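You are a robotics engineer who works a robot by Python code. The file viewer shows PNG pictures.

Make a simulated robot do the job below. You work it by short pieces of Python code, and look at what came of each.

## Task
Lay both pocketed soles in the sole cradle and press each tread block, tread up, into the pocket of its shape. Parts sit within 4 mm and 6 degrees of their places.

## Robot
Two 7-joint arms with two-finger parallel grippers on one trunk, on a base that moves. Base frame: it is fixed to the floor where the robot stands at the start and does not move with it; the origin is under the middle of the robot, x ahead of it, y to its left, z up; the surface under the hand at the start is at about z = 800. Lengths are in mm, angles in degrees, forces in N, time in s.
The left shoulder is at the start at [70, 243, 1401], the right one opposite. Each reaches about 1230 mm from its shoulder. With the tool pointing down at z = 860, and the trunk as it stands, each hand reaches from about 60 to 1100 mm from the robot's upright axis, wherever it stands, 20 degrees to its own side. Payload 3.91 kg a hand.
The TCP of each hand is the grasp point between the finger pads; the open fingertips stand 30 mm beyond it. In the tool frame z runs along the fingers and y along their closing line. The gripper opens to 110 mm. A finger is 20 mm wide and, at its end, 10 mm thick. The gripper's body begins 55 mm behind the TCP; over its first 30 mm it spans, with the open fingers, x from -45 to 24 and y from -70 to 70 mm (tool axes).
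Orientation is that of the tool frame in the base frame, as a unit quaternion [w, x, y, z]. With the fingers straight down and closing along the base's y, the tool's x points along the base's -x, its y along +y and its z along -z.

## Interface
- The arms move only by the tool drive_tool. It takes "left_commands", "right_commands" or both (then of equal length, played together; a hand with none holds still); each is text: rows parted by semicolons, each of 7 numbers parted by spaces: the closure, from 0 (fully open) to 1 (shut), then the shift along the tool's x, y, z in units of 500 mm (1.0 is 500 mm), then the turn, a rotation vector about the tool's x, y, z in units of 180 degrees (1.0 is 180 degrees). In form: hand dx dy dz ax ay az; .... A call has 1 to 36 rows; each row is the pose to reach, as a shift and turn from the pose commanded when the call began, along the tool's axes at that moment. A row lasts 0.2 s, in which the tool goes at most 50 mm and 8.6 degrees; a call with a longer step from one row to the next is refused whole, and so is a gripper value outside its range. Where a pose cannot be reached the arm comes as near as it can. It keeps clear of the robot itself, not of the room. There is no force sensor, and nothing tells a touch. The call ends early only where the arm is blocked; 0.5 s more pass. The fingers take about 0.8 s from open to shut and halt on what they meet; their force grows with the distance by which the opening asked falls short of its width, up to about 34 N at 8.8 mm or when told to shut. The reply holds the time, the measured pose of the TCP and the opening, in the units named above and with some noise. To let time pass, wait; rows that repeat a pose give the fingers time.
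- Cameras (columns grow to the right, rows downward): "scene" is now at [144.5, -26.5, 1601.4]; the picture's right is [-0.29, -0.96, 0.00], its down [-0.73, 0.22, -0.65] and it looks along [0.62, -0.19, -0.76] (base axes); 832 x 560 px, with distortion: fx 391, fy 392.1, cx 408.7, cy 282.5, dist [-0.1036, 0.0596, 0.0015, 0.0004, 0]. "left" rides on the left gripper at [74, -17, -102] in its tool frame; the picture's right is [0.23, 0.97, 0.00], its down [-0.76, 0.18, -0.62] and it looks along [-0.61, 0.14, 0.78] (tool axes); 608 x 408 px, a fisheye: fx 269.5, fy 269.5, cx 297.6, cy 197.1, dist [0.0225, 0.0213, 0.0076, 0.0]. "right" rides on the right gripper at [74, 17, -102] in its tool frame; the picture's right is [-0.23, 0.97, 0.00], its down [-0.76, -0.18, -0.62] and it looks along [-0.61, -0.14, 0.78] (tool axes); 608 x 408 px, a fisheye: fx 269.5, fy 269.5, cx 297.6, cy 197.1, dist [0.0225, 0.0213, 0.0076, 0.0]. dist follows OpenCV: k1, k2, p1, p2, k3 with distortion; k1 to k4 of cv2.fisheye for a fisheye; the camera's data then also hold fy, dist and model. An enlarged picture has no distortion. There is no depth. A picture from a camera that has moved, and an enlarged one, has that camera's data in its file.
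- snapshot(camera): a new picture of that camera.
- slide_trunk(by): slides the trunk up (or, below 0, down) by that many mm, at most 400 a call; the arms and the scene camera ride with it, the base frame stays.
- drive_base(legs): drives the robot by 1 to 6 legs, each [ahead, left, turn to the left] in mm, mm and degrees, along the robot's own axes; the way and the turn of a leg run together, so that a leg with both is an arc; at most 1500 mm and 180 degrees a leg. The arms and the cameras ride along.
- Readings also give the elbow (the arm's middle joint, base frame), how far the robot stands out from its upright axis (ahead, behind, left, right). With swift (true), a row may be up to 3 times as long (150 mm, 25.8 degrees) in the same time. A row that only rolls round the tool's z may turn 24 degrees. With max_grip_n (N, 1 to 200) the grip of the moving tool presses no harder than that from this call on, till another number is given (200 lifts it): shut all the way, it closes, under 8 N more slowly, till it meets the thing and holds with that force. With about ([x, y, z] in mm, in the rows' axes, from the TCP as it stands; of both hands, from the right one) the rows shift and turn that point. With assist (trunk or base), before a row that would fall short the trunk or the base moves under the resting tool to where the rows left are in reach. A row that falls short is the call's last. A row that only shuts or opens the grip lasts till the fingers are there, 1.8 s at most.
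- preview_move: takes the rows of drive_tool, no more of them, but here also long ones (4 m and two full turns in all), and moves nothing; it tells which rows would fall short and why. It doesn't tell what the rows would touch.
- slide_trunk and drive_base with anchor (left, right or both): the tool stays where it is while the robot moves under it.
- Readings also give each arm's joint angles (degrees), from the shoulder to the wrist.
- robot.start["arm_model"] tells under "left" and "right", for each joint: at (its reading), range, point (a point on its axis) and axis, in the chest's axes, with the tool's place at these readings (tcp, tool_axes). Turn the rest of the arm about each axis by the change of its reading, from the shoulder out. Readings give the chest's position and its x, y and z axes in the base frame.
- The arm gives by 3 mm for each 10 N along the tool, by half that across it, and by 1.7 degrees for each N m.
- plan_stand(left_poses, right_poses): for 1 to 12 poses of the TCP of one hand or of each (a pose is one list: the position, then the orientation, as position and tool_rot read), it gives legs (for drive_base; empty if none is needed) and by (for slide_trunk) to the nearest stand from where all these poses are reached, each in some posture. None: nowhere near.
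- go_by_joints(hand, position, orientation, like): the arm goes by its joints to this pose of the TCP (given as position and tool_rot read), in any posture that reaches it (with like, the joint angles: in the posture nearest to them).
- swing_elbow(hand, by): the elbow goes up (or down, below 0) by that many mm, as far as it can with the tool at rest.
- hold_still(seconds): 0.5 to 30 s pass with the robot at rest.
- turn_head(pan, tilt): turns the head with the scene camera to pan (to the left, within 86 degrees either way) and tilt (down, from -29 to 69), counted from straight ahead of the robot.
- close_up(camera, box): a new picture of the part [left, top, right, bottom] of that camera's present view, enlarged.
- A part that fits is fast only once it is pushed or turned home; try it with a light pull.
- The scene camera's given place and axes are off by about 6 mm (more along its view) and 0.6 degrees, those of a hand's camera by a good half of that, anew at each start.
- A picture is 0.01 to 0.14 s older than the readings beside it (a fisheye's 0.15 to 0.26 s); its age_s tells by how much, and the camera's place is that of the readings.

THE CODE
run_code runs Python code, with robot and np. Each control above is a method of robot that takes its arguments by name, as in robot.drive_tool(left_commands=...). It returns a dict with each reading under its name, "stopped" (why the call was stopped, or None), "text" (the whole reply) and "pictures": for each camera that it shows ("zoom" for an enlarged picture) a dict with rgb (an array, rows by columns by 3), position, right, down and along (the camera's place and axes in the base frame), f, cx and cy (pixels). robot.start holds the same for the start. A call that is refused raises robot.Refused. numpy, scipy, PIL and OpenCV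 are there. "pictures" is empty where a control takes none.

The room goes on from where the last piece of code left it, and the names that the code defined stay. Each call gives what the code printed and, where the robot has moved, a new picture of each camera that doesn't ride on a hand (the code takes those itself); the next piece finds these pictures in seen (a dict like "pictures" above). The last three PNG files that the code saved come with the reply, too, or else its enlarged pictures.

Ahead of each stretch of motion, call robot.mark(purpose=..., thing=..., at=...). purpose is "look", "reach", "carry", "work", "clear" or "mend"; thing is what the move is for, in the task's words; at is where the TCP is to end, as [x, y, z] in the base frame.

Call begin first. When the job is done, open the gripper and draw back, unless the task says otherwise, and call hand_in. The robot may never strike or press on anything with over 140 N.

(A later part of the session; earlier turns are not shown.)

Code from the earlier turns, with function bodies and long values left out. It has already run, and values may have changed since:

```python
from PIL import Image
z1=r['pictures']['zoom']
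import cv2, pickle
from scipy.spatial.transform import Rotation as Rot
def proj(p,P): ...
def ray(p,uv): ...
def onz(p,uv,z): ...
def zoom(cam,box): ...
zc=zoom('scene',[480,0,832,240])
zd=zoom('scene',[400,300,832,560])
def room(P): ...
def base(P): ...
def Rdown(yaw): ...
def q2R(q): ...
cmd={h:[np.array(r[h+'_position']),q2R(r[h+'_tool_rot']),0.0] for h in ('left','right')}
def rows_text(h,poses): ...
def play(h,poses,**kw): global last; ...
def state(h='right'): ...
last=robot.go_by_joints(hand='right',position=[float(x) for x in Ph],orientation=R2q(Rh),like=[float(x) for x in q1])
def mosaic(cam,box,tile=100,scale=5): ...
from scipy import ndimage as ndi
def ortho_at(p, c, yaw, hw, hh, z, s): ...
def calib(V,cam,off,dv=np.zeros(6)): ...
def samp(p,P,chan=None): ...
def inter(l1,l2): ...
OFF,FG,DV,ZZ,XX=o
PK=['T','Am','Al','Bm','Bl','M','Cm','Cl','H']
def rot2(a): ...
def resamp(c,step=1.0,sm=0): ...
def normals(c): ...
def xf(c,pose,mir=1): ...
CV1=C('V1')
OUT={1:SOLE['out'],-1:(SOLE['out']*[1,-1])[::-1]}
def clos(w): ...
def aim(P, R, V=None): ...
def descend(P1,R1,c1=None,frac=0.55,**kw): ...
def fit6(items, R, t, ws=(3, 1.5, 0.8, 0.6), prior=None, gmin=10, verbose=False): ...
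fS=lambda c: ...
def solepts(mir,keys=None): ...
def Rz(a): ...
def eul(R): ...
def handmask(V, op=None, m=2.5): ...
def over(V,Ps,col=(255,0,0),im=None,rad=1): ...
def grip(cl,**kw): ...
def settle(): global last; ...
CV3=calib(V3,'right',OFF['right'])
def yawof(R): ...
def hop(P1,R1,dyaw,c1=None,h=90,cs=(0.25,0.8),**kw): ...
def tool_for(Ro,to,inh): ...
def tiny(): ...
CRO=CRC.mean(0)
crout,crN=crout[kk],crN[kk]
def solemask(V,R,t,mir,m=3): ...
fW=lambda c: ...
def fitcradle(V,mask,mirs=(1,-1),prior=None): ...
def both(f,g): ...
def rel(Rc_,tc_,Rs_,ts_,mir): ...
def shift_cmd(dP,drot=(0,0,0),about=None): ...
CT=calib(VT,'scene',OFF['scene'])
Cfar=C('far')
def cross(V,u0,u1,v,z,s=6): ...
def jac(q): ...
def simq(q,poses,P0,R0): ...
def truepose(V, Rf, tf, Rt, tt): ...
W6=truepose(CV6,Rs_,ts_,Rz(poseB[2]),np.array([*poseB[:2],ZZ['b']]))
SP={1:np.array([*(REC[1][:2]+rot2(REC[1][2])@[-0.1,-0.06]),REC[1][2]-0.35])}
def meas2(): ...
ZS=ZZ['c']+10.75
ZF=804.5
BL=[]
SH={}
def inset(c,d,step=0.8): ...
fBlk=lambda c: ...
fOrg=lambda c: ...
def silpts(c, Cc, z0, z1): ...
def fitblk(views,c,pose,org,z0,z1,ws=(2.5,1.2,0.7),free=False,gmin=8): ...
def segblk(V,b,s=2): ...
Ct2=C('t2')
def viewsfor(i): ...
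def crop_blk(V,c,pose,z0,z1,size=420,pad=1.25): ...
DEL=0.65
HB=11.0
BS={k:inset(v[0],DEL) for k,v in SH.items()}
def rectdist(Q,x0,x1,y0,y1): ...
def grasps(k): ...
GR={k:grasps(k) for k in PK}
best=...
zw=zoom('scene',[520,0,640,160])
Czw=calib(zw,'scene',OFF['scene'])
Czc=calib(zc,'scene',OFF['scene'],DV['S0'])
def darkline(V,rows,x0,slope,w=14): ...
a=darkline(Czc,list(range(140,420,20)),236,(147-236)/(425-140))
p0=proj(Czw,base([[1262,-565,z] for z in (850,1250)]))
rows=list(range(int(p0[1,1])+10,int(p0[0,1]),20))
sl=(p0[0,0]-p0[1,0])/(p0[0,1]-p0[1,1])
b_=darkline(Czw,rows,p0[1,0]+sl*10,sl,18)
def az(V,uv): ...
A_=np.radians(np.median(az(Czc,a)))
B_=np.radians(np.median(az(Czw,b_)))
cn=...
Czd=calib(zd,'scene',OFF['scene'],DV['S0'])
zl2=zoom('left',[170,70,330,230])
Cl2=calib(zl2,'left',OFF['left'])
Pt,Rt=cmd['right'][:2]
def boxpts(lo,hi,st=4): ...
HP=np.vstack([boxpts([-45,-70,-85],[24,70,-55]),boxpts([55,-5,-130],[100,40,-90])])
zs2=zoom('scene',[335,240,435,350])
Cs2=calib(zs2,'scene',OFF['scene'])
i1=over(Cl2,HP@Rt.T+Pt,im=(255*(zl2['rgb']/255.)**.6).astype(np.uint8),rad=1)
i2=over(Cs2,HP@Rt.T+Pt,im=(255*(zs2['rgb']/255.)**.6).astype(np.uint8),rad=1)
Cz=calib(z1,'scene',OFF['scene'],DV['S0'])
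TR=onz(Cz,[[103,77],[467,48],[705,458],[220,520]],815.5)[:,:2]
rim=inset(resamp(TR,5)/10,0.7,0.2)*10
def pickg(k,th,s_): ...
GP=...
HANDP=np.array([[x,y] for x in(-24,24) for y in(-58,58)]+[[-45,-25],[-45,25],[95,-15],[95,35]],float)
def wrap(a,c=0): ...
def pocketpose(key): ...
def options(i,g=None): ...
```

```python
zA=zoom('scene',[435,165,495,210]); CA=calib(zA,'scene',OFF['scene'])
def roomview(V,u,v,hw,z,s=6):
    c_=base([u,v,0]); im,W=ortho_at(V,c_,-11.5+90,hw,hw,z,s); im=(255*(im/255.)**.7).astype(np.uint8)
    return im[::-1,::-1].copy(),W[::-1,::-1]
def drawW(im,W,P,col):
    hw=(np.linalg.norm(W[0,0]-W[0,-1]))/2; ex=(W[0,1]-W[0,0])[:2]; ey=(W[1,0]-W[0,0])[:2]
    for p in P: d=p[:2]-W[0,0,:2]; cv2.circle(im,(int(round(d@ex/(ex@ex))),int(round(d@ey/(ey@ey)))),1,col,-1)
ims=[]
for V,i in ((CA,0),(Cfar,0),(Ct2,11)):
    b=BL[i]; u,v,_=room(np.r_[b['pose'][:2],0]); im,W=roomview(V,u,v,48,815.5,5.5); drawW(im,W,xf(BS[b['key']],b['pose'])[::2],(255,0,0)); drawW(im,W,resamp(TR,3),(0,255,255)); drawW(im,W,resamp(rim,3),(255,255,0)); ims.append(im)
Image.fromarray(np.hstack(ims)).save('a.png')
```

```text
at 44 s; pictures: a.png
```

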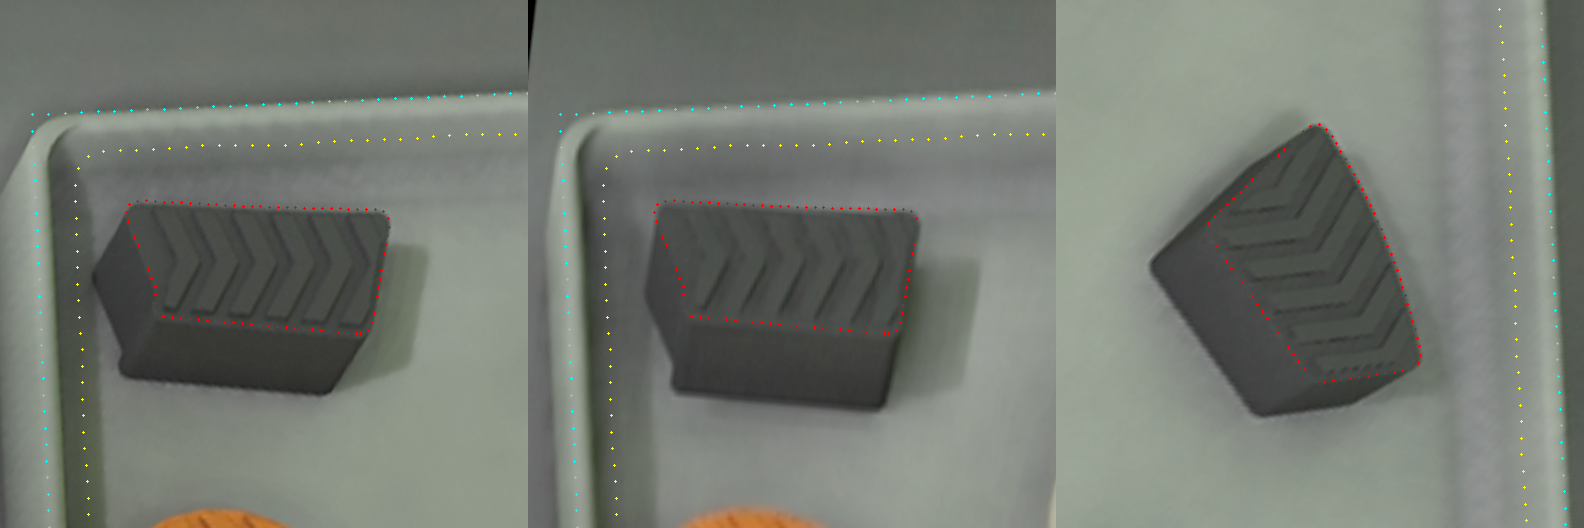

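```python
def gprof(V,P,N,z,w,sg=0.16,dt=0.04):
    t=np.arange(-w-3*sg,w+3*sg,dt); Q=P[:,None,:]+N[:,None,:]*t[None,:,None]
    c=np.sqrt(samp(V,np.dstack([Q,np.broadcast_to(np.reshape(z,(-1,1)),Q.shape[:2])]))+4)*16
    g=np.linalg.norm(ndi.gaussian_filter1d(c,sg/dt,axis=1,order=1)/dt,axis=2); ok=np.isfinite(g).all(1); k=np.abs(t)<=w
    return t[k],np.nan_to_num(g)[:,k],ok
def toframe(V,R,t):
    Vo=dict(V); Vo['position']=R.T@(V['position']-t)
    for a in('right','down','along'): Vo[a]=R.T@V[a]
    return Vo
def blkmodel(c,Cc,h):
    N,z,ok=silpts(c,Cc,0,h); dv=Cc[:2]-c; fc=(N*dv).sum(1)/(Cc[2]-h)   # tangent of the wall's visible angle
    top=(fc<0)|(fc>0.12); bot=(z==0)&ok&(fc>0.12); sil=np.r_[(fc<0)[top],np.ones(bot.sum(),bool)]
    return np.vstack([c[top],c[bot]]),np.vstack([N[top],N[bot]]),np.r_[np.full(top.sum(),h),np.zeros(bot.sum())],sil
def fitB(views,c,R,t,rng=2.5,ryaw=3,prior=(3,3,1,1,1,5),free=False,ws=(0.6,0.45,0.35),h=None):
    # block frame: origin at the middle of its underside
    R=R.copy(); t=np.array(t,float); R0,t0=R.copy(),t.copy(); h=HB if h is None else h; off=0.
    def vis(V,mask,P,z):
        X=np.c_[P,z]@R.T+t; ok=np.ones(len(P),bool) if mask is None else mask(X); uv=proj(V,X); h_,w_=V['rgb'].shape[:2]
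        return ok&(uv[:,0]>8)&(uv[:,0]<w_-8)&(uv[:,1]>8)&(uv[:,1]<h_-8)
    for rg,ry,st_ in (((rng,ryaw,0.25),(0.6,0.8,0.1)) if rng else ()):
        gx=np.arange(-rg,rg+1e-6,st_); ga=np.arange(-ry,ry+1e-6,st_*2); G=np.stack(np.meshgrid(gx,gx,ga,indexing='ij'),-1).reshape(-1,3); S=np.zeros(len(G))
        for V,mask,wt in views:
            Vo=toframe(V,R,t); P,N,z,sil=blkmodel(c,Vo['position'],h); k=vis(V,mask,P,z); P,N,z,sil=P[k],N[k],z[k],sil[k]
            if not len(P): continue
            w=rg*1.42+ry*0.5+0.2; tt,g,ok=gprof(Vo,P,N,z,w,sg=max(0.16,st_)); g=np.sqrt(g/(g+60))*ok[:,None]*np.where(sil,1,.6)[:,None]
            J=np.c_[N,np.radians(1)*(P[:,0]*N[:,1]-P[:,1]*N[:,0])]; idx=np.clip(np.round((G@J.T-tt[0])/0.04).astype(int),0,len(tt)-1); S+=wt*g[np.arange(len(P)),idx].sum(1)
        x=G[S.argmax()]; t=t+R@[x[0],x[1],0]; R=R@Rz(x[2])
    for w in ws:
        Js=[];ds=[];ks=[];tot=0
        for V,mask,wt in views:
            Vo=toframe(V,R,t); P,N,z,sil=blkmodel(c+normals(c)*off,Vo['position'],h); k=vis(V,mask,P,z)
            tt,g,ok=gprof(Vo,P,N,z,w); j=g.argmax(1); gm=g.max(1); tot+=k.sum(); k&=ok&(j>0)&(j<len(tt)-1)&(gm>15)
            sl=((P-Vo['position'][:2])*N).sum(1)/(Vo['position'][2]-z); n3=np.c_[N,sl]; X=np.c_[P,z]
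            J=np.c_[n3,np.radians(1)*np.cross(X,n3),np.ones(len(P)),sl*(z>0)]
            Js.append(J); ds.append(tt[j]); ks.append(k*wt*np.where(sil,1,.5)*np.sqrt(gm/(gm+60))/np.sqrt(1+sl**2))
        J=np.vstack(Js); d=np.concatenate(ds); k=np.concatenate(ks); wt=k/0.25
        cur=np.r_[R.T@(t-t0),np.degrees(Rot.from_matrix(R0.T@R).as_rotvec()),off,h-HB]; pw=1/np.r_[prior,(free if free else (1e-3,1e-3))]
        for it in range(8):
            A=np.vstack([J*wt[:,None],np.diag(pw)]); x=np.linalg.lstsq(A,np.r_[d*wt,-cur*pw],rcond=None)[0]; e=d-J@x; wt=k/0.25/np.sqrt(1+(e/0.12)**2)/np.sqrt(1+(e/0.3)**2)
        t=t+R@x[:3]; R=R@Rot.from_rotvec(np.radians(x[3:6])).as_matrix(); off+=x[6]; h+=x[7]
    sd=np.sqrt(np.diag(np.linalg.inv(A.T@A)))
    return R,t,dict(n=int(tot),inl=round(float(((np.abs(e)<0.2)&(k>0)).sum()/tot),2),off=round(float(off),2),h=round(float(h),2),sd=sd[:6].round(2).tolist())
def cropB(V,c,R,t,size=400,pad=1.3,extra=None):
    Vo=toframe(V,R,t); P,N,z,sil=blkmodel(c,Vo['position'],HB); uv=proj(Vo,np.c_[P,z]); ce=(uv.min(0)+uv.max(0))/2; hw=(uv.max(0)-uv.min(0)).max()/2*pad; k=size/2/hw
    im=cv2.warpAffine(V['rgb'],np.array([[k,0,size/2-k*ce[0]],[0,k,size/2-k*ce[1]]]),(size,size),flags=cv2.INTER_CUBIC); im=(255*(im/255.)**0.65).astype(np.uint8)
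    for pts_,col in ((uv[::2],(255,0,0)),)+(((proj(V,extra),(0,0,255)),) if extra is not None else ()):
        for u,v in (pts_-ce)*k+size/2:
            if abs(u)<5000 and abs(v)<5000: cv2.circle(im,(int(round(u)),int(round(v))),1,col,-1)
    return im
ims=[]; W3=truepose(CV3,np.eye(3),np.zeros(3),np.eye(3),np.array([0,0,0.18]))
for i,V in ((4,W6),(2,W6),(4,CV1),(2,CV1),(12,CV1),(8,CV1),(16,CV1),(13,CV1),(8,W3),(12,Ct2),(17,Ct2)):
    b=BL[i]; mk=handmask(V) if 'P' in V else None
    R,t,q=fitB([(V,mk,1)],BS[b['key']],Rz(b['pose'][2]),np.r_[b['pose'][:2],ZF],prior=(3,3,.2,.1,.1,5),free=(1,1)); print(i,t,eul(R)[2].round(2),b['pose'],q); ims.append(cropB(V,BS[b['key']],R,t,350))
Image.fromarray(np.vstack([np.hstack(ims[:4]),np.hstack(ims[4:8])])).save('a.png')
```

```text
4 [ 957.5  -608.64  804.5 ] 38.52 [ 956.42 -607.23   38.22] {'n': 191, 'inl': 0.85, 'off': 0.02, 'h': 11.24, 'sd': [0.12, 0.17, 0.2, 0.1, 0.1, 0.21]}
2 [ 975.53 -553.34  804.49] 169.32 [ 974.86 -551.72  168.99] {'n': 90, 'inl': 0.91, 'off': -0.11, 'h': 11.01, 'sd': [0.31, 0.35, 0.2, 0.1, 0.1, 0.43]}
4 [ 956.44 -608.07  804.49] 38.35 [ 956.42 -607.23   38.22] {'n': 197, 'inl': 0.98, 'off': 0.0, 'h': 11.22, 'sd': [0.14, 0.12, 0.2, 0.1, 0.1, 0.15]}
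2 [ 974.93 -552.7   804.5 ] 169.04 [ 974.86 -551.72  168.99] {'n': 193, 'inl': 0.79, 'off': -0.04, 'h': 11.01, 'sd': [0.14, 0.09, 0.2, 0.1, 0.1, 0.19]}
12 [ 734.67 -483.53  804.5 ] -67.15 [ 733.9  -481.82  292.95] {'n': 269, 'inl': 0.93, 'off': -0.0, 'h': 10.92, 'sd': [0.17, 0.07, 0.2, 0.1, 0.1, 0.16]}
8 [ 798.23 -480.6   804.49] -103.44 [ 797.58 -478.92  256.57] {'n': 185, 'inl': 0.73, 'off': -0.03, 'h': 11.16, 'sd': [0.16, 0.12, 0.2, 0.1, 0.1, 0.29]}
16 [ 664.31 -477.42  804.48] 117.91 [ 663.59 -475.79  117.99] {'n': 245, 'inl': 0.98, 'off': 0.08, 'h': 10.6, 'sd': [0.2, 0.11, 0.2, 0.1, 0.09, 0.15]}
13 [ 716.77 -545.92  804.49] -116.87 [ 715.98 -544.66  242.94] {'n': 159, 'inl': 0.98, 'off': 0.01, 'h': 10.47, 'sd': [0.05, 0.18, 0.2, 0.1, 0.1, 0.21]}
8 [ 798.12 -481.5   804.49] -103.57 [ 797.58 -478.92  256.57] {'n': 86, 'inl': 0.95, 'off': 0.04, 'h': 11.5, 'sd': [0.79, 0.44, 0.2, 0.1, 0.1, 0.45]}
12 [ 733.95 -481.96  804.5 ] -67.03 [ 733.9  -481.82  292.95] {'n': 212, 'inl': 0.77, 'off': 0.08, 'h': 10.57, 'sd': [0.22, 0.05, 0.2, 0.1, 0.1, 0.21]}
17 [ 637.17 -580.54  804.5 ] 157.61 [ 637.14 -580.42  157.59] {'n': 252, 'inl': 0.83, 'off': 0.13, 'h': 10.51, 'sd': [0.17, 0.2, 0.2, 0.1, 0.1, 0.22]}
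at 44 s; pictures: a.png
```

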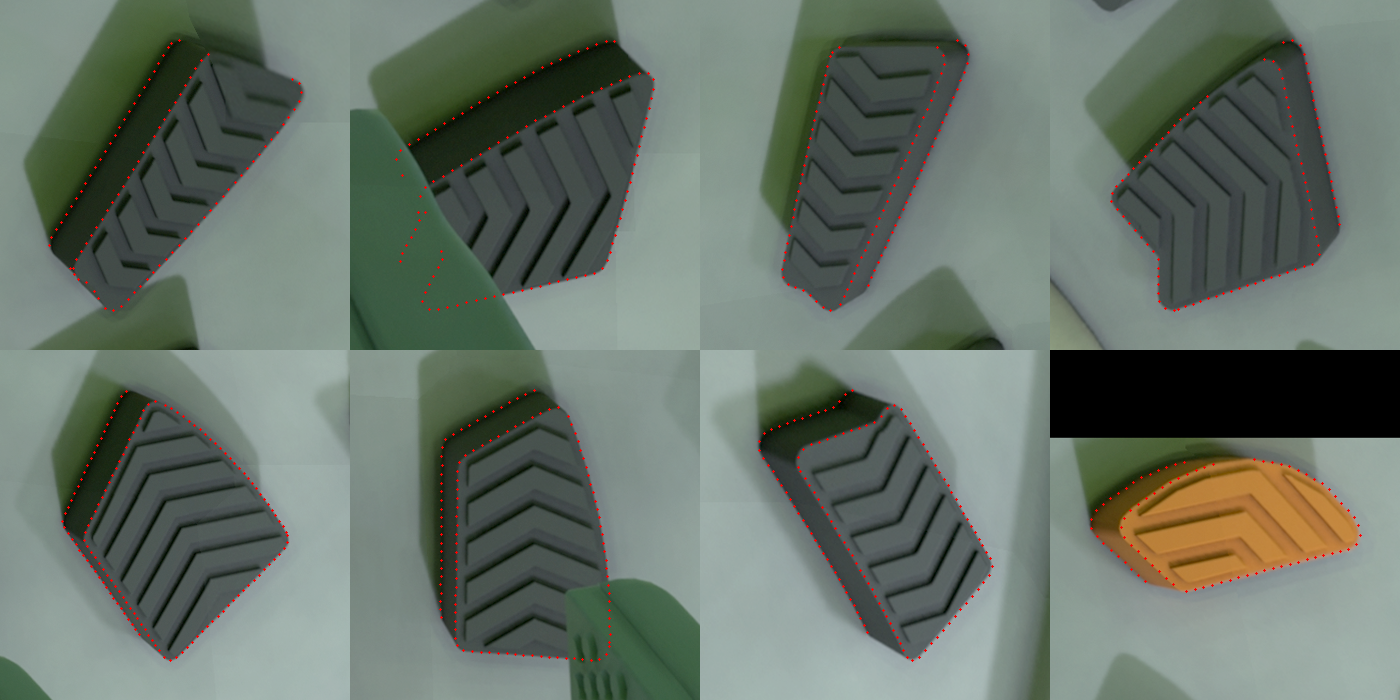

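```python
for b in BL: b['pose']=b['pose']+[0.6,-1.3,0]
GP['Cl']=pickg('Cl',178,0)
GPm={-1:dict(GP),1:dict(GP)}; GPm[1]['Al']=pickg('Al',64,0); GPm[1]['Bl']=pickg('Bl',177.5,-8)
for k in ('Al','Bl','Cl'): g=GPm[1][k]; print(k,g['th'],g['s'],round(g['w'],1),np.array(g['a']),np.array(g['b']),g['clr'])
PRE={1:[('Al','T'),('Al','Bl'),('Bl','Bm'),('Bm','Am'),('Bm','M'),('T','Am'),('Cl','Cm'),('Cm','H'),('Cm','M')],
    -1:[('T','Am'),('Bl','Al'),('Bl','M'),('Bm','Am'),('Bm','M'),('Am','Al'),('Cl','Cm'),('Cm','H'),('Cm','M')]}
ID={b['key']:i for i,b in enumerate(BL)}; assert len(ID)==18
pre=[(ID[(a,m)],ID[(b,m)]) for m in PRE for a,b in PRE[m]]
OPT={}
for i,b in enumerate(BL):
    o_=options(i,GPm[b['key'][1]][b['key'][0]]); OPT[i]=[o for o in o_ if -150<=o['y0']<=140 and -76<=o['y1']<=200 and o['wall']>10]
    print(i,b['key'],'rim %.0f nb %.0f(%d)'%(o_[0]['rim'],*o_[0]['nb']),' | '.join('pick %.0f place %.0f d %.0f wall %.0f'%(o['y0'],o['y1'],o['y1']-o['y0'],o['wall']) for o in OPT[i]))
def legc(P,y,Q,y2): return max(np.linalg.norm(P-Q)/46,abs(y-y2)/8.2)+0.01*abs(y-y2)
def cost(seq):
    P,y=cmd['right'][0][:2],yawof(cmd['right'][1]); t=0
    for i,j in seq: o=OPT[i][j]; t+=legc(P,y,o['Pp'],o['y0'])+legc(o['Pp'],o['y0'],o['Pq'],o['y1']); P,y=o['Pq'],o['y1']
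    return t
def valid(seq):
    pos={i:n for n,(i,j) in enumerate(seq)}; return all(pos[a]<pos[b] for a,b in pre) and seq[0][0] in (9,8,12,10,4,2,13)
rng=np.random.default_rng(0)
seq=[(ID[(k,-1)],0) for k in ['Bl','T','Bm','Am','Al','Cl','Cm','H','M']]+[(ID[(k,1)],0) for k in ['Al','T','Bl','Bm','Am','Cl','Cm','H','M']]
assert valid(seq); cur=cost(seq); best=(cur,list(seq)); print(cur)
for it in range(40000):
    s2=list(seq); a=rng.integers(18); e=s2.pop(a); e=(e[0],int(rng.integers(len(OPT[e[0]])))); s2.insert(rng.integers(18),e)
    if not valid(s2): continue
    c2=cost(s2)
    if c2<cur or rng.random()<np.exp((cur-c2)/(2*(1-it/40000)+.01)): seq,cur=s2,c2
    if cur<best[0]: best=(cur,list(seq))
SEQ=best[1]; print(best[0]); print([(i,BL[i]['key'],round(OPT[i][j]['y0']),round(OPT[i][j]['y1'])) for i,j in SEQ]); tiny()
```

```text
Al 64.0 0.0 46.2 [1.54 3.25] [-1.48  9.77] {'T': np.float64(0.1), 'Bl': np.float64(0.0)}
Bl 177.5 -8.0 27.9 [-9.82  9.95] [-5.71 -3.22] {'Bm': np.float64(0.2)}
Cl 178.0 0.0 22.1 [-9.88 -6.39] [-9.96  9.79] {'Cm': np.float64(0.0)}
0 ('Cl', 1) rim 0 nb 23(6) pick 76 place 167 d 91 wall 20 | pick -104 place -13 d 91 wall 20
1 ('H', -1) rim 19 nb 34(3) pick -131 place 99 d 230 wall 132
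2 ('Bm', -1) rim 112 nb 25(4) pick -111 place 69 d 179 wall 131
3 ('Bl', 1) rim 85 nb 34(1) pick -65 place 166 d 232 wall 152 | pick 115 place -14 d -128 wall 145
4 ('Cm', -1) rim 84 nb 17(2) pick 119 place 69 d -50 wall 61
5 ('T', -1) rim 28 nb 31(7) pick -93 place 50 d 143 wall 34
6 ('H', 1) rim 12 nb 24(0) pick -145 place 58 d 204 wall 45
7 ('Bm', 1) rim 10 nb 49(5) pick -1 place 88 d 90 wall 17
8 ('Al', -1) rim 107 nb 20(12) pick -23 place 68 d 92 wall 187
9 ('Bl', -1) rim 31 nb 31(8) pick 38 place 51 d 13 wall 247
10 ('Cm', 1) rim 83 nb 28(15) 
11 ('Al', 1) rim 21 nb 36(15) pick -94 place 53 d 147 wall 21
12 ('Am', 1) rim 83 nb 19(16) pick -65 place -9 d 56 wall 186 | pick 115 place 171 d 56 wall 143
13 ('T', 1) rim 94 nb 16(15) pick 1 place 107 d 106 wall 107
14 ('M', -1) rim 25 nb 37(9) pick 21 place 169 d 148 wall 262
15 ('Am', -1) rim 43 nb 17(17) pick 45 place -14 d -59 wall 12 | pick -135 place 166 d 301 wall 47
16 ('Cl', -1) rim 22 nb 23(12) pick -60 place 170 d 230 wall 170 | pick 120 place -10 d -130 wall 132
17 ('M', 1) rim 14 nb 32(15) pick -23 place 168 d 191 wall 53
Traceback (most recent call last):
  File "code44", line 22, in <module>
    assert valid(seq); cur=cost(seq); best=(cur,list(seq)); print(cur)
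                           ~~~~^^^^^
  File "code44", line 16, in cost
    for i,j in seq: o=OPT[i][j]; t+=legc(P,y,o['Pp'],o['y0'])+legc(o['Pp'],o['y0'],o['Pq'],o['y1']); P,y=o['Pq'],o['y1']
                      ~~~~~~^^^
IndexError: list index out of range
at 44 s; pictures: none, as the robot has not moved
```

```python
OPT[10]=[o for o in options(10,GPm[1]['Cm']) if o['y0']>100]
cur=cost(seq); best=(cur,list(seq)); print(cur)
for it in range(40000):
    s2=list(seq); a=rng.integers(18); e=s2.pop(a); e=(e[0],int(rng.integers(len(OPT[e[0]])))); s2.insert(rng.integers(18),e)
    if not valid(s2): continue
    c2=cost(s2)
    if c2<cur or rng.random()<np.exp((cur-c2)/(2*(1-it/40000)+.01)): seq,cur=s2,c2
    if cur<best[0]: best=(cur,list(seq))
SEQ=best[1]; print(best[0]); print([(i,BL[i]['key'],round(OPT[i][j]['y0']),round(OPT[i][j]['y1'])) for i,j in SEQ]); tiny()
```

```text
697.4600360986105
592.1344905615799
[(2, ('Bm', -1), -111, 69), (0, ('Cl', 1), 76, 167), (16, ('Cl', -1), 120, -10), (11, ('Al', 1), -94, 53), (5, ('T', -1), -93, 50), (4, ('Cm', -1), 119, 69), (13, ('T', 1), 1, 107), (3, ('Bl', 1), 115, -14), (1, ('H', -1), -131, 99), (7, ('Bm', 1), -1, 88), (9, ('Bl', -1), 38, 51), (14, ('M', -1), 21, 169), (10, ('Cm', 1), 145, 88), (15, ('Am', -1), 45, -14), (12, ('Am', 1), -65, -9), (6, ('H', 1), -145, 58), (8, ('Al', -1), -23, 68), (17, ('M', 1), -23, 168)]
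at 44 s; pictures: t.png
```

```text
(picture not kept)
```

```python
GD=5.5; PD=4.0; ZBIAS=0.6
def handview(box,cam='right'):
    z=zoom(cam,box); z['tcp']=np.array(last[cam+'_position']); z['tR']=q2R(last[cam+'_tool_rot']); z['open']=last[cam+'_opening']; return calib(z,cam,OFF[cam])
def snapcal(cam='right'):
    z=robot.snapshot(camera=cam)['pictures'][cam]
    if cam!='scene': z['tcp']=np.array(last[cam+'_position']); z['tR']=q2R(last[cam+'_tool_rot']); z['open']=last[cam+'_opening']
    return calib(z,cam,OFF[cam])
def zoomon(cam,X,pad=10,minw=70):
    V=snapcal(cam); uv=proj(V,X); lo=uv.min(0)-pad; hi=uv.max(0)+pad; ce=(lo+hi)/2; hw=np.maximum((hi-lo)/2,minw/2); h_,w_=V['rgb'].shape[:2]
    box=[max(0,ce[0]-hw[0]),max(0,ce[1]-hw[1]),min(w_,ce[0]+hw[0]),min(h_,ce[1]+hw[1])]
    return handview(box,cam) if cam!='scene' else calib(zoom(cam,box),cam,OFF[cam])
def prism(c,R,t,z0=0,z1=None): 
    z1=HB+1.2 if z1 is None else z1; return np.vstack([np.c_[c,np.full(len(c),z)] for z in (z0,z1)])@R.T+t
def occl(V,prisms,grow=1.5):
    h_,w_=V['rgb'].shape[:2]; m=np.zeros((h_,w_),np.uint8)
    for c_,R,t,z0,z1 in prisms:
        cc=(c_+normals(c_)*grow)[::2]
        for z in np.linspace(z0,z1,6): cv2.fillPoly(m,[np.clip(proj(V,np.c_[cc,np.full(len(cc),z)]@R.T+t),-9000,9000).round().astype(np.int32)],1)
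    def f(P):
        uv=np.round(proj(V,P)).astype(int); ok=(uv[:,0]>=4)&(uv[:,0]<w_-4)&(uv[:,1]>=4)&(uv[:,1]<h_-4); o=np.zeros(len(P),bool); o[ok]=m[uv[ok,1],uv[ok,0]]==0; return o
    return f
def mk(purpose,thing,P): robot.mark(purpose=purpose,thing=thing,at=[round(float(x),1) for x in P])
J={}
def start(n):
    i,j=SEQ[n]; b=BL[i]; o=OPT[i][j]; J.clear(); J.update(n=n,i=i,b=b,o=o,key=b['key'],c=BS[b['key']]); print('---',n,'block',i,b['key'],'pick',round(o['y0']),'place',round(o['y1']),'w',round(o['w'],1))
def checked(ps):
    for a in range(0,len(ps),36):
        if a==0:
            t=robot.preview_move(right_commands=rows_text('right',ps[:36]))['text']
            assert 'every row' in t,t
    return ps
def hop2(P1,R1,dyaw,c1=None,h=80,slow=12,**kw):
    ps=hop(P1,R1,dyaw,c1=c1,h=h,**kw); return ps
def reach(extra=13,hover=0,h=85):
    b,o=J['b'],J['o']; Pp=xf(o['ce'][None],b['pose'])[0]; P=np.r_[Pp,ZF+HB-GD+30-ZBIAS]; J['Pg']=P
    mk('reach','tread block',P); y=yawof(cmd['right'][1]); y=wrap(y,57) if cmd['right'][0][1]>-200 else wrap(y,-5)
    ps=hop(P+[0,0,hover],Rdown(o['y0']),o['y0']-y,c1=clos(o['w']+extra),h=h,acc=14); play('right',checked(ps)); print('rows',len(ps),end=' '); state()
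def inhand(V,R,t): return (V['R'].T@R,V['R'].T@(t-V['P']))
def nominal_inh():
    o=J['o']; R=Rdown(o['ang']); P=np.r_[o['ce'],HB-GD+30]; return (R.T,-R.T@P)
def showinh(ih):
    n_=nominal_inh(); d=ih[1]-n_[1]; return 'dev xyz %s rot %s'%(d.round(2),np.degrees(Rot.from_matrix(ih[0]@n_[0].T).as_rotvec()).round(2))
def take():
    mk('reach','tread block',cmd['right'][0]); grip(1.0); n_=nominal_inh(); V=snapcal(); R,t=V['R']@n_[0],V['P']+V['R']@n_[1]
    V=zoomon('right',prism(J['c'],R,t)); R=Rz(eul(R)[2])
    R,t,q=fitB([(V,handmask(V,m=1.2),1)],J['c'],R,t,rng=3,ryaw=4,prior=(5,5,.7,.2,.2,5)); J['inh']=inhand(V,R,t)
    print('open',last['right_opening'],'w',round(J['o']['w'],1),showinh(J['inh']),'z',round(t[2],2),q); J['im0']=cropB(V,J['c'],R,t); J['q0']=q
    return q
start(0); reach(); take(); Image.fromarray(J['im0']).save('a.png')
```

```text
--- 0 block 2 ('Bm', -1) pick -111 place 69 w 35.2
rows 18 right t 49.0 P [977.9, -554.9, 839.1] err [ 0.32 -1.09 -0.3 ] rpy [   0.03   -0.16 -110.52] rerr [-0.16  0.03 -0.01] open 49.0 q [13.9, 57.5, -13.9, 71.3, 59.1, -82.1, 101.8] elb [ 570. -340. 1119.]
open 34.3 w 35.2 dev xyz [ 0.48 -0.11  0.1 ] rot [0.15 0.25 0.1 ] z 803.63 {'n': 162, 'inl': 0.9, 'off': -0.0, 'h': 11.0, 'sd': [0.09, 0.13, 0.25, 0.19, 0.19, 0.18]}
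at 50 s; pictures: scene, a.png
```

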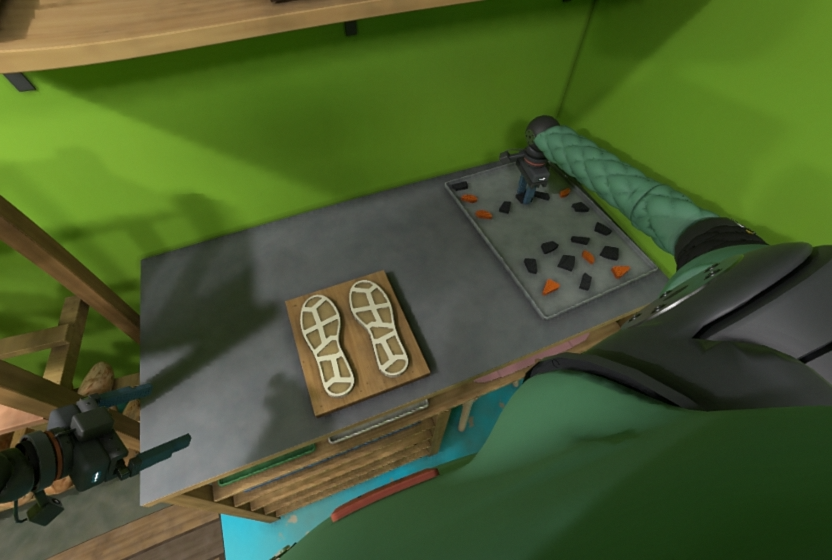

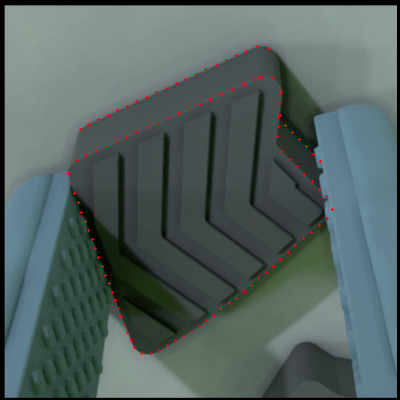

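```python
SPT={m:solepts(m) for m in (1,-1)}
def placed(mir=None):
    out=[]
    for b in BL:
        if b.get('done') and (mir is None or b['key'][1]==mir):
            pp=pocketpose(b['key']); out.append((BS[b['key']],Rz(pp[2]),np.r_[pp[:2],ZS-PD],PD,HB+1.2))
    return out
def soleslabs(skip): return [(OUT[m],Rz(SP[m][2]),np.r_[SP[m][:2],ZS],-10,0) for m in (1,-1) if m!=skip]
def carry(hv=6,h=85):
    o=J['o']; pp=pocketpose(J['key']); ih=J['inh']
    n_=nominal_inh(); dR=Rot.from_matrix(ih[0]@n_[0].T).as_rotvec(); ih=(Rot.from_rotvec([0,0,dR[2]]).as_matrix()@n_[0],ih[1])
    P,R=tool_for(Rz(pp[2]),np.r_[pp[:2],ZS+hv],ih); mk('carry','tread block to its pocket',P-[0,0,hv+PD])
    ps=hop(P,R,o['y1']-o['y0'],h=h,acc=14); play('right',checked(ps)); settle(); print('rows',len(ps),end=' '); state()
def look(held=True,box=(110,0,490,240),Rt0=None):
    mir=J['key'][1]; V=mosaic('right',list(box),tile=127,scale=4); W=calib(V,'right',OFF['right']); ih=J['inh']
    R,t=(W['R']@ih[0],W['P']+W['R']@ih[1])
    Z=zoomon('right',prism(J['c'],R,t)); hm=handmask(W,m=1.5)
    R,t,q=fitB([(Z,both(handmask(Z,m=1.2),occl(Z,[p[:3]+(HB-1,HB+1.2) for p in placed()],0) if False else lambda P:np.ones(len(P),bool)),1)],J['c'],R,t,rng=1.5,ryaw=2,prior=(3,3,.5,.6,.6,3))
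    om=occl(W,placed()+[(J['c'],R,t,0,HB+1.2)],1.2); cc,NN=SPT[mir]
    Rs,ts,qs=fit6([(W,cc,NN,0,1,fS,both(hm,om),1)],Rz(SP[mir][2]),np.r_[SP[mir][:2],ZS],prior=[3,3,2,.3,.3,1],gmin=15)
    tp=ts+Rs@np.r_[SH[J['key']][1],0]; d=Rs.T@(t-tp); e=eul(Rs.T@R); J.update(W=W,Z=Z,Rb=R,tb=t,Rs=Rs,ts=ts,tp=tp,d=d,e=e,q=q,qs=qs)
    if held: J['inh2']=inhand(W,R,t); print('  hand:',showinh(J['inh2']),q)
    print('  sole',(ts-np.r_[SP[mir][:2],ZS]).round(2),(eul(Rs)-[0,0,SP[mir][2]]).round(2),qs,'| block-pocket',d.round(2),e.round(2),'| tool above sole %.2f'%((Rs.T@(W['P']-ts))[2]-30))
    pk=np.c_[SH[J['key']][0],np.zeros(len(SH[J['key']][0]))][::2]@Rs.T+tp
    J['im1']=cropB(W,J['c'],R,t,size=480,pad=1.9,extra=pk); return d,e
carry(); look(); Image.fromarray(J['im1']).save('a.png')
```

```text
rows 26 right t 56.9 P [862.5, 42.9, 876.2] err [0.11 0.27 1.43] rpy [ 0.12 -0.22 69.22] rerr [0.25 0.04 0.22] open 34.3 q [26.1, 47.3, -55.0, 121.1, 47.7, -93.5, -10.3] elb [ 637. -252. 1060.]
  hand: dev xyz [ 0.47 -0.11  0.13] rot [0.25 0.18 0.2 ] {'n': 162, 'inl': 0.98, 'off': -0.0, 'h': 11.0, 'sd': [0.09, 0.15, 0.25, 0.39, 0.42, 0.2]}
  sole [0.54 0.44 1.23] [-0.07 -0.12  0.21] [(1608, 0.05)] | block-pocket [-0.23  0.26  5.83] [ 0.11 -0.03 -0.08] | tool above sole 11.47
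at 57 s; pictures: scene, a.png
```

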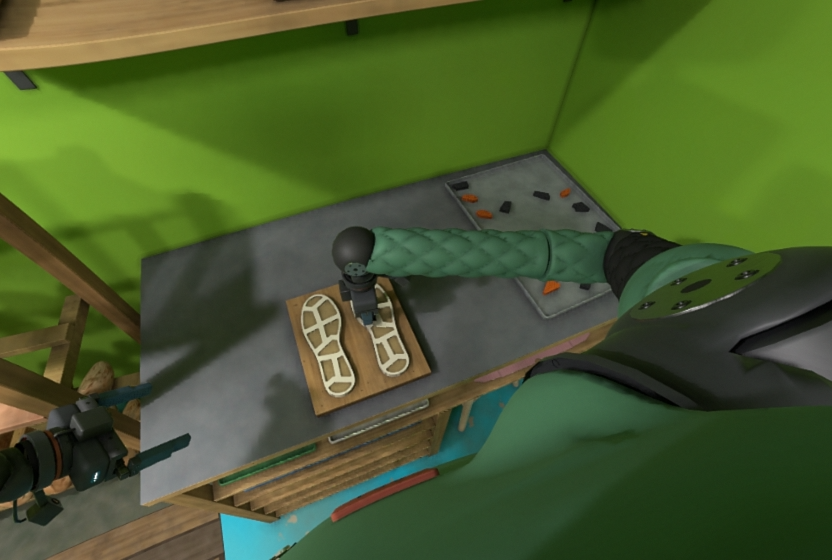

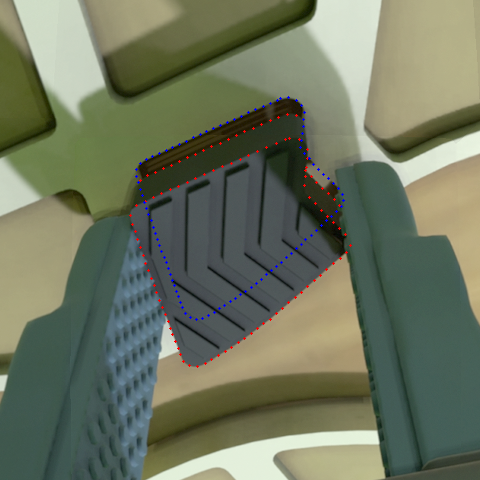

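```python
def insert(over,vmax=6):
    d,e,Rs=J['d'],J['e'],J['Rs']; dxy=-(Rs@[d[0],d[1],0])[:2]; about=cmd['right'][0]+J['tb']-J['W']['P']
    tilt=-np.r_[(Rs@[e[0],e[1],0])[:2],0]; tilt=tilt*(np.linalg.norm(tilt)>0.8)
    P1,R1=shift_cmd(np.r_[dxy,-(d[2]+PD+over)],tilt+[0,0,-e[2]],about=about); J['zfloor']=P1[2]+over
    mk('work','press tread block into its pocket',P1+[0,0,over]); P0,R0,c0=cmd['right']; tot=P0[2]-P1[2]
    return descend(P1,R1,frac=min(0.9,max(2.0,d[2]-2.5)/tot),vmax=vmax,acc=3)
ps=insert(1.5); print(len(ps)); play('right',ps); settle(); state(); look(); Image.fromarray(J['im1']).save('a.png')
```

```text
3
right t 58.2 P [863.1, 43.2, 865.0] err [0.55 0.87 1.56] rpy [-0.13 -0.19 69.22] rerr [ 0.13 -0.19  0.14] open 34.3 q [25.7, 47.2, -55.3, 120.3, 47.0, -92.6, -10.6] elb [ 634. -251. 1059.]
  hand: dev xyz [ 0.46 -0.13  0.16] rot [0.33 0.22 0.22] {'n': 162, 'inl': 0.69, 'off': -0.0, 'h': 11.0, 'sd': [0.12, 0.25, 0.36, 0.43, 0.43, 0.23]}
  sole [1.45 0.34 0.24] [-0.17 -0.1   0.17] [(1487, 0.05)] | block-pocket [-0.08 -0.24 -3.53] [ 0.06 -0.3  -0.08] | tool above sole 2.14
at 58 s; pictures: scene, a.png
```

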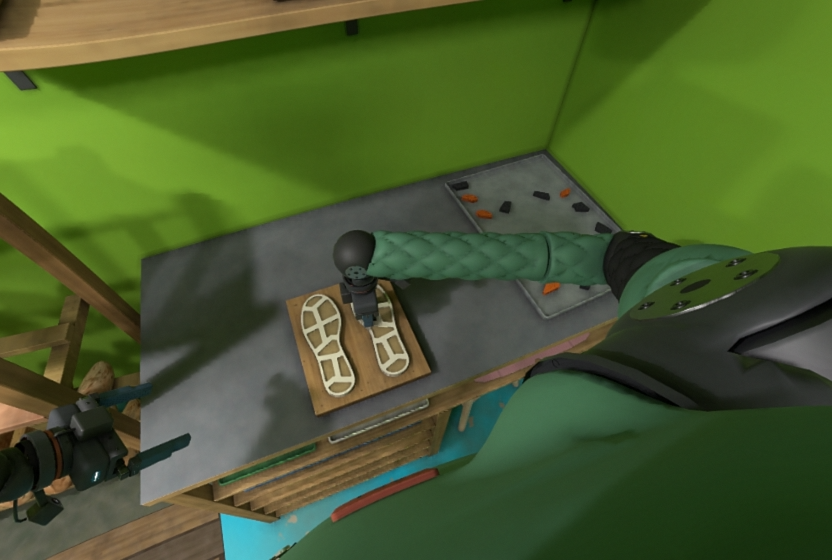

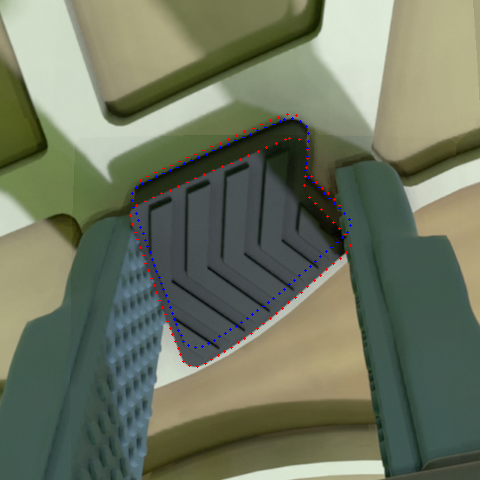

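```python
def look(held=True,box=(110,0,490,240),inside=False):
    mir=J['key'][1]; V=mosaic('right',list(box),tile=127,scale=4); W=calib(V,'right',OFF['right']); ih=J.get('inh2',J['inh'])
    R,t=(W['R']@ih[0],W['P']+W['R']@ih[1]); hm=handmask(W,m=1.5)
    om=occl(W,placed()+[(J['c'],R,t,0,HB+1.2)],1.5 if held else 2.5); cc,NN=SPT[mir]
    Rs,ts,qs=fit6([(W,cc,NN,0,1,fS,both(hm,om),1)],Rz(SP[mir][2]),np.r_[SP[mir][:2],ZS],prior=[3,3,2,.3,.3,1],gmin=15)
    tp=ts+Rs@np.r_[SH[J['key']][1],0]
    if not held: R,t=Rs.copy(),tp-Rs@[0,0,PD]
    Z=zoomon('right',prism(J['c'],R,t))
    R,t,q=fitB([(Z,both(handmask(Z,m=1.2),lambda P:(P-ts)@Rs[:,2]>0.5),1)],J['c'],R,t,rng=1.5,ryaw=2,prior=(3,3,.6 if held else 1.5,.6,.6,3))
    d=Rs.T@(t-tp); e=eul(Rs.T@R); J.update(W=W,Z=Z,Rb=R,tb=t,Rs=Rs,ts=ts,tp=tp,d=d,e=e,q=q,qs=qs)
    if held: J['inh2']=inhand(W,R,t); print('  hand:',showinh(J['inh2']),{k:q[k] for k in('n','inl')},q['sd'][:3])
    else: print('  free:',{k:q[k] for k in('n','inl')},q['sd'][:5])
    print('  sole',(ts-np.r_[SP[mir][:2],ZS]).round(2),(eul(Rs)-[0,0,SP[mir][2]]).round(2),qs,'| block-pocket',d.round(2),e.round(2),'| tip above sole %.2f'%((Rs.T@(W['P']-ts))[2]-30))
    pk=np.c_[SH[J['key']][0],np.zeros(len(SH[J['key']][0]))][::2]@Rs.T+tp
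    J['im1']=cropB(W,J['c'],R,t,size=400,pad=1.8,extra=pk); return d,e
P1,R1=shift_cmd([0,0,-7]); mk('work','press tread block into its pocket',P1+[0,0,8.5])
play('right',descend(P1,R1,vmax=4,acc=3)); settle(); state(); look(); Image.fromarray(J['im1']).save('a.png')
```

```text
right t 59.5 P [863.0, 43.3, 864.9] err [0.45 0.97 8.46] rpy [-0.04 -0.25 69.22] rerr [ 0.22 -0.12  0.14] open 34.6 q [25.8, 47.1, -55.3, 120.1, 47.1, -92.6, -10.8] elb [ 634. -250. 1062.]
  hand: dev xyz [ 0.45 -0.24  0.16] rot [0.47 0.25 0.25] {'n': 116, 'inl': 0.97} [0.14, 0.29, 0.41]
  sole [1.47 0.48 0.23] [-0.15 -0.06  0.16] [(1484, 0.049)] | block-pocket [-0.07 -0.21 -3.58] [ 0.03 -0.42 -0.09] | tip above sole 2.09
at 60 s; pictures: scene, a.png
```

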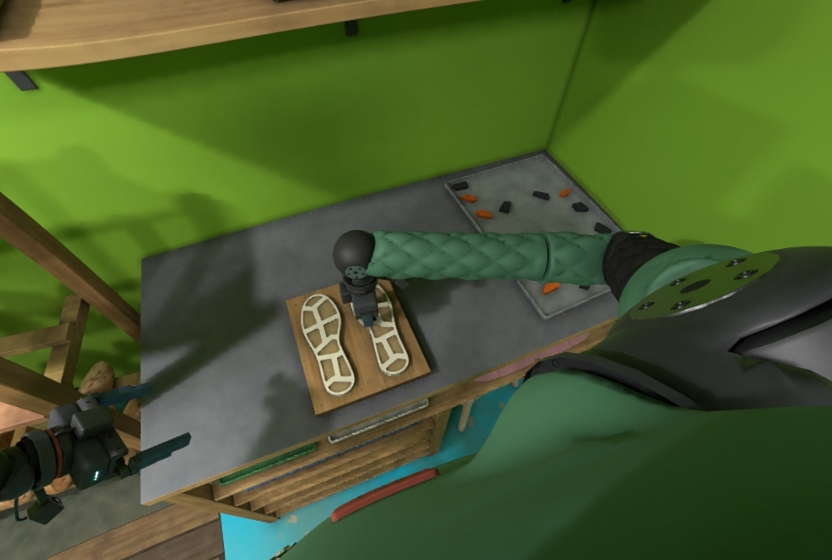

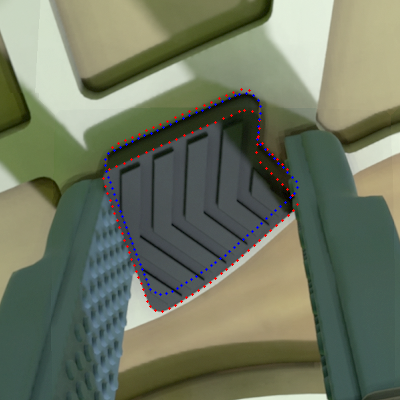

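```python
P1,R1=shift_cmd([0,0,11.0]); mk('work','light pull on the tread block',P1)
play('right',descend(P1,R1,vmax=5,acc=3)); settle(); state(); look(); Image.fromarray(np.hstack([J['im1'],cv2.resize(zoom('left',[200,70,320,130])['rgb'],(400,400))])).save('a.png')
```

```text
right t 61.1 P [862.7, 42.1, 869.0] err [ 0.15 -0.23  1.56] rpy [ 0.12 -0.22 69.06] rerr [ 0.25  0.04 -0.02] open 34.6 q [25.8, 47.2, -55.2, 120.5, 47.3, -92.8, -10.5] elb [ 634. -251. 1056.]
  hand: dev xyz [ 0.47 -0.3   0.22] rot [0.57 0.32 0.27] {'n': 116, 'inl': 0.98} [0.14, 0.28, 0.41]
  sole [1.14 0.68 3.56] [-0.16  0.    0.02] [(1487, 0.049)] | block-pocket [-0.05 -0.23 -3.62] [-0.01 -0.45 -0.09] | tip above sole 2.10
at 61 s; pictures: scene, a.png
```

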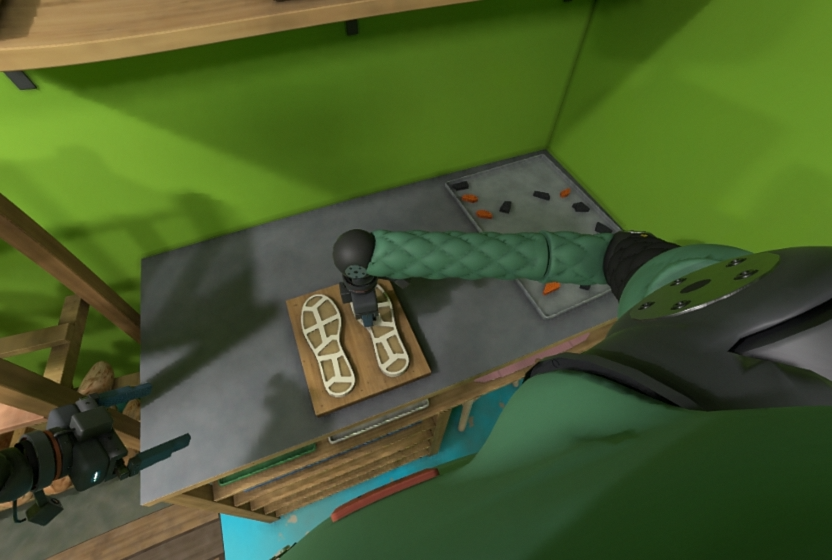

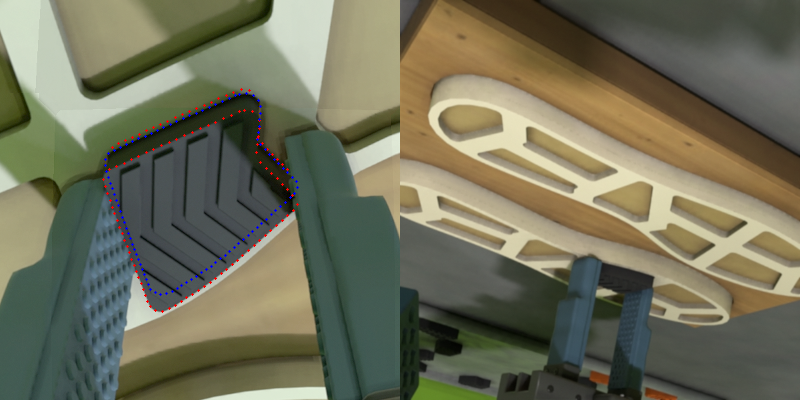

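```python
P1,R1=shift_cmd([0,0,-4.2]); mk('work','tread block and sole back down in the sole cradle',P1)
play('right',descend(P1,R1,vmax=3,acc=3))
def release(extra=6):
    mk('clear','tread block',cmd['right'][0]); grip(clos(J['o']['w']+extra)); print('  released',last['right_opening'],last['right_position'])
release(); PD=3.7
look(held=False,box=(20,0,580,240))
def solecheck(W,mir):
    om=both(handmask(W),occl(W,placed()+[(OUT[m],Rz(SP[m][2]),np.r_[SP[m][:2],ZS],-11,0) for m in(1,-1)],2)); o_=-mir
    Rc_,tc_,q=fit6([(W,crout-CRO,crN,0,1,fW,om,1),(W,xf(SPT[o_][0],SP[o_])-CRO,SPT[o_][1]@rot2(SP[o_][2]).T,ZS-ZZ['c'],1,fS,both(handmask(W),occl(W,placed()+[(J['c'],J['Rb'],J['tb'],0,HB+1.2)])),.7)],np.eye(3),[*CRO,ZZ['c']],prior=[3,3,1.5,.15,.15,.5],gmin=8)
    print('  sole in recess',rel(Rc_,tc_,J['Rs'],J['ts'],mir),q)
solecheck(J['W'],-1); Image.fromarray(J['im1']).save('a.png')
```

```text
released 41.4 [862.7, 42.1, 865.2]
  free: {'n': 157, 'inl': 0.88} [0.14, 0.26, 0.38, 0.41, 0.39]
  sole [0.94 0.52 0.88] [-0.1  -0.09  0.11] [(1733, 0.05)] | block-pocket [-0.11 -0.3  -3.38] [-0.07 -0.22  0.03] | tip above sole 1.29
  sole in recess (array([-0.65,  0.82, 10.84]), array([-0.05, -0.28, -0.16])) [(178, 0.048), (46, 0.194)]
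at 63 s; pictures: scene, a.png
```

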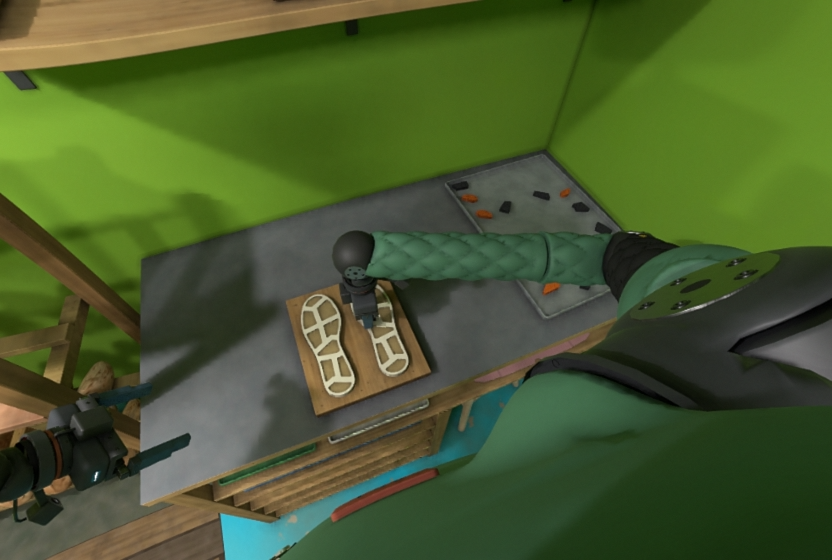

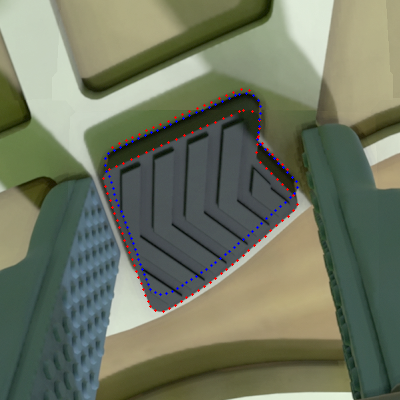

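```python
J['b']['done']=True
start(1); reach(extra=6,hover=21); settle()
b=J['b']; Z=zoomon('right',prism(J['c'],Rz(b['pose'][2]),np.r_[b['pose'][:2],ZF]),pad=28)
R,t,q=fitB([(Z,handmask(Z,m=1.2),1)],J['c'],Rz(b['pose'][2]),np.r_[b['pose'][:2],ZF],rng=3,ryaw=3,prior=(5,5,.8,.1,.1,5)); print(t,eul(R),b['pose'],q)
o=J['o']; Rg=Rdown(eul(R)[2]+o['ang']); Pg=np.r_[xf(o['ce'][None],[*t[:2],eul(R)[2]])[0],t[2]+HB-GD+30]; print(Pg-Z['P'])
h=(o['w']+6)/2; fp=np.array([[x,sy*y,0] for sy in(1,-1) for x in np.arange(-10,10.1,1) for y in (h,h+10)]+[[x,sy*y,0] for sy in(1,-1) for x in (-10,10) for y in np.arange(h,h+10,1)])@Rg.T+[*Pg[:2],t[2]+11]
im=over(Z,fp,im=(255*(Z['rgb']/255.)**.7).astype(np.uint8),col=(255,255,0)); im=over(Z,np.c_[J['c'],0*J['c'][:,0]+HB][::2]@R.T+t,im=im); Image.fromarray(im).save('a.png')
```

```text
--- 1 block 0 ('Cl', 1) pick 76 place 167 w 22.1
rows 17 right t 66.4 P [1118.4, -427.5, 859.8] err [-0.12 -1.8  -0.6 ] rpy [-0.02  0.16 76.03] rerr [-0.16  0.02  0.11] open 28.6 q [40.2, 54.3, -46.0, 66.2, 65.2, -79.5, -72.8] elb [ 693. -285. 1162.]
[1118.38 -426.18  804.21] [   0.     -0.01 -102.07] [1119.14 -425.86  257.93] {'n': 144, 'inl': 0.78, 'off': -0.0, 'h': 11.0, 'sd': [0.18, 0.09, 0.42, 0.1, 0.1, 0.2]}
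[ -0.93   0.25 -19.92]
at 67 s; pictures: scene, a.png
```

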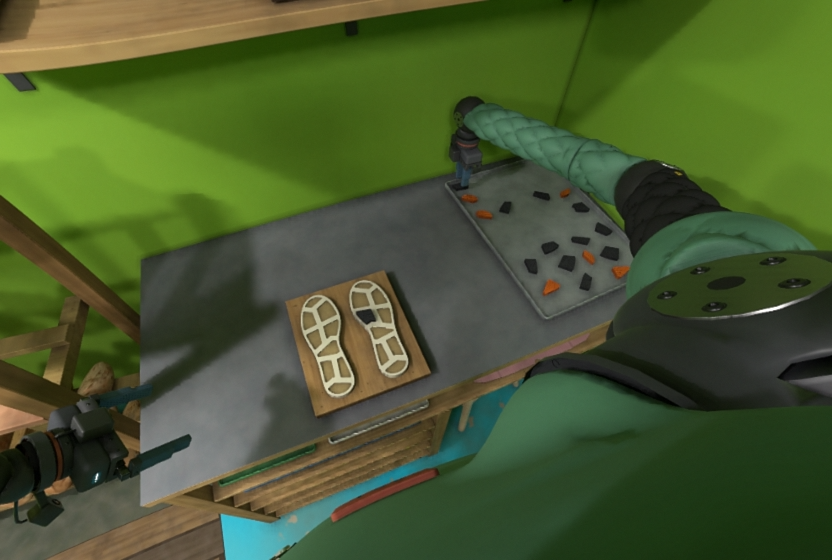

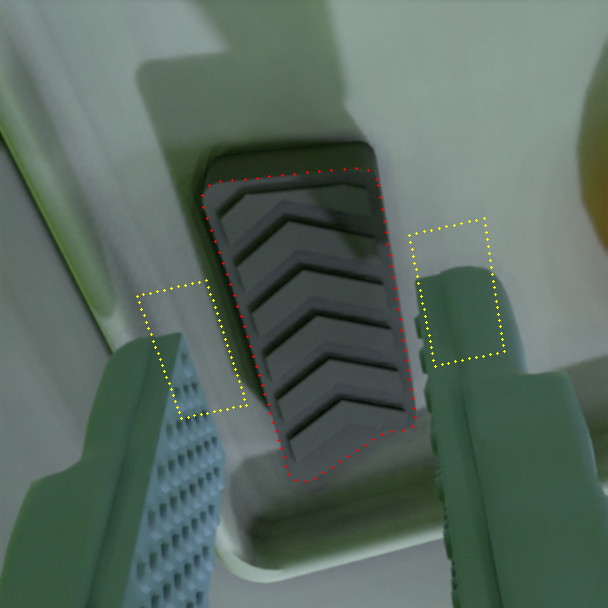

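```python
Pc,Rc_=aim(Pg+base([-0.4,0,0]),Rg,Z); mk('reach','tread block',Pg)
play('right',descend(Pc,Rc_,vmax=10,acc=6,frac=0.4)); q=take()
assert q['inl']>0.6 and abs(last['right_opening']-J['o']['w'])<2.5
carry(); look(); Image.fromarray(np.hstack([J['im0'],J['im1']])).save('a.png')
```

```text
open 21.1 w 22.1 dev xyz [0.77 0.07 0.24] rot [0.08 0.17 0.84] z 804.89 {'n': 103, 'inl': 0.6, 'off': -0.0, 'h': 11.0, 'sd': [0.24, 0.12, 0.44, 0.2, 0.2, 0.35]}
Traceback (most recent call last):
  File "code53", line 3, in <module>
    assert q['inl']>0.6 and abs(last['right_opening']-J['o']['w'])<2.5
           ^^^^^^^^^^^^^^^^^^^^^^^^^^^^^^^^^^^^^^^^^^^^^^^^^^^^^^^^^^^
AssertionError
at 69 s; pictures: scene, 342_zoom.png
```

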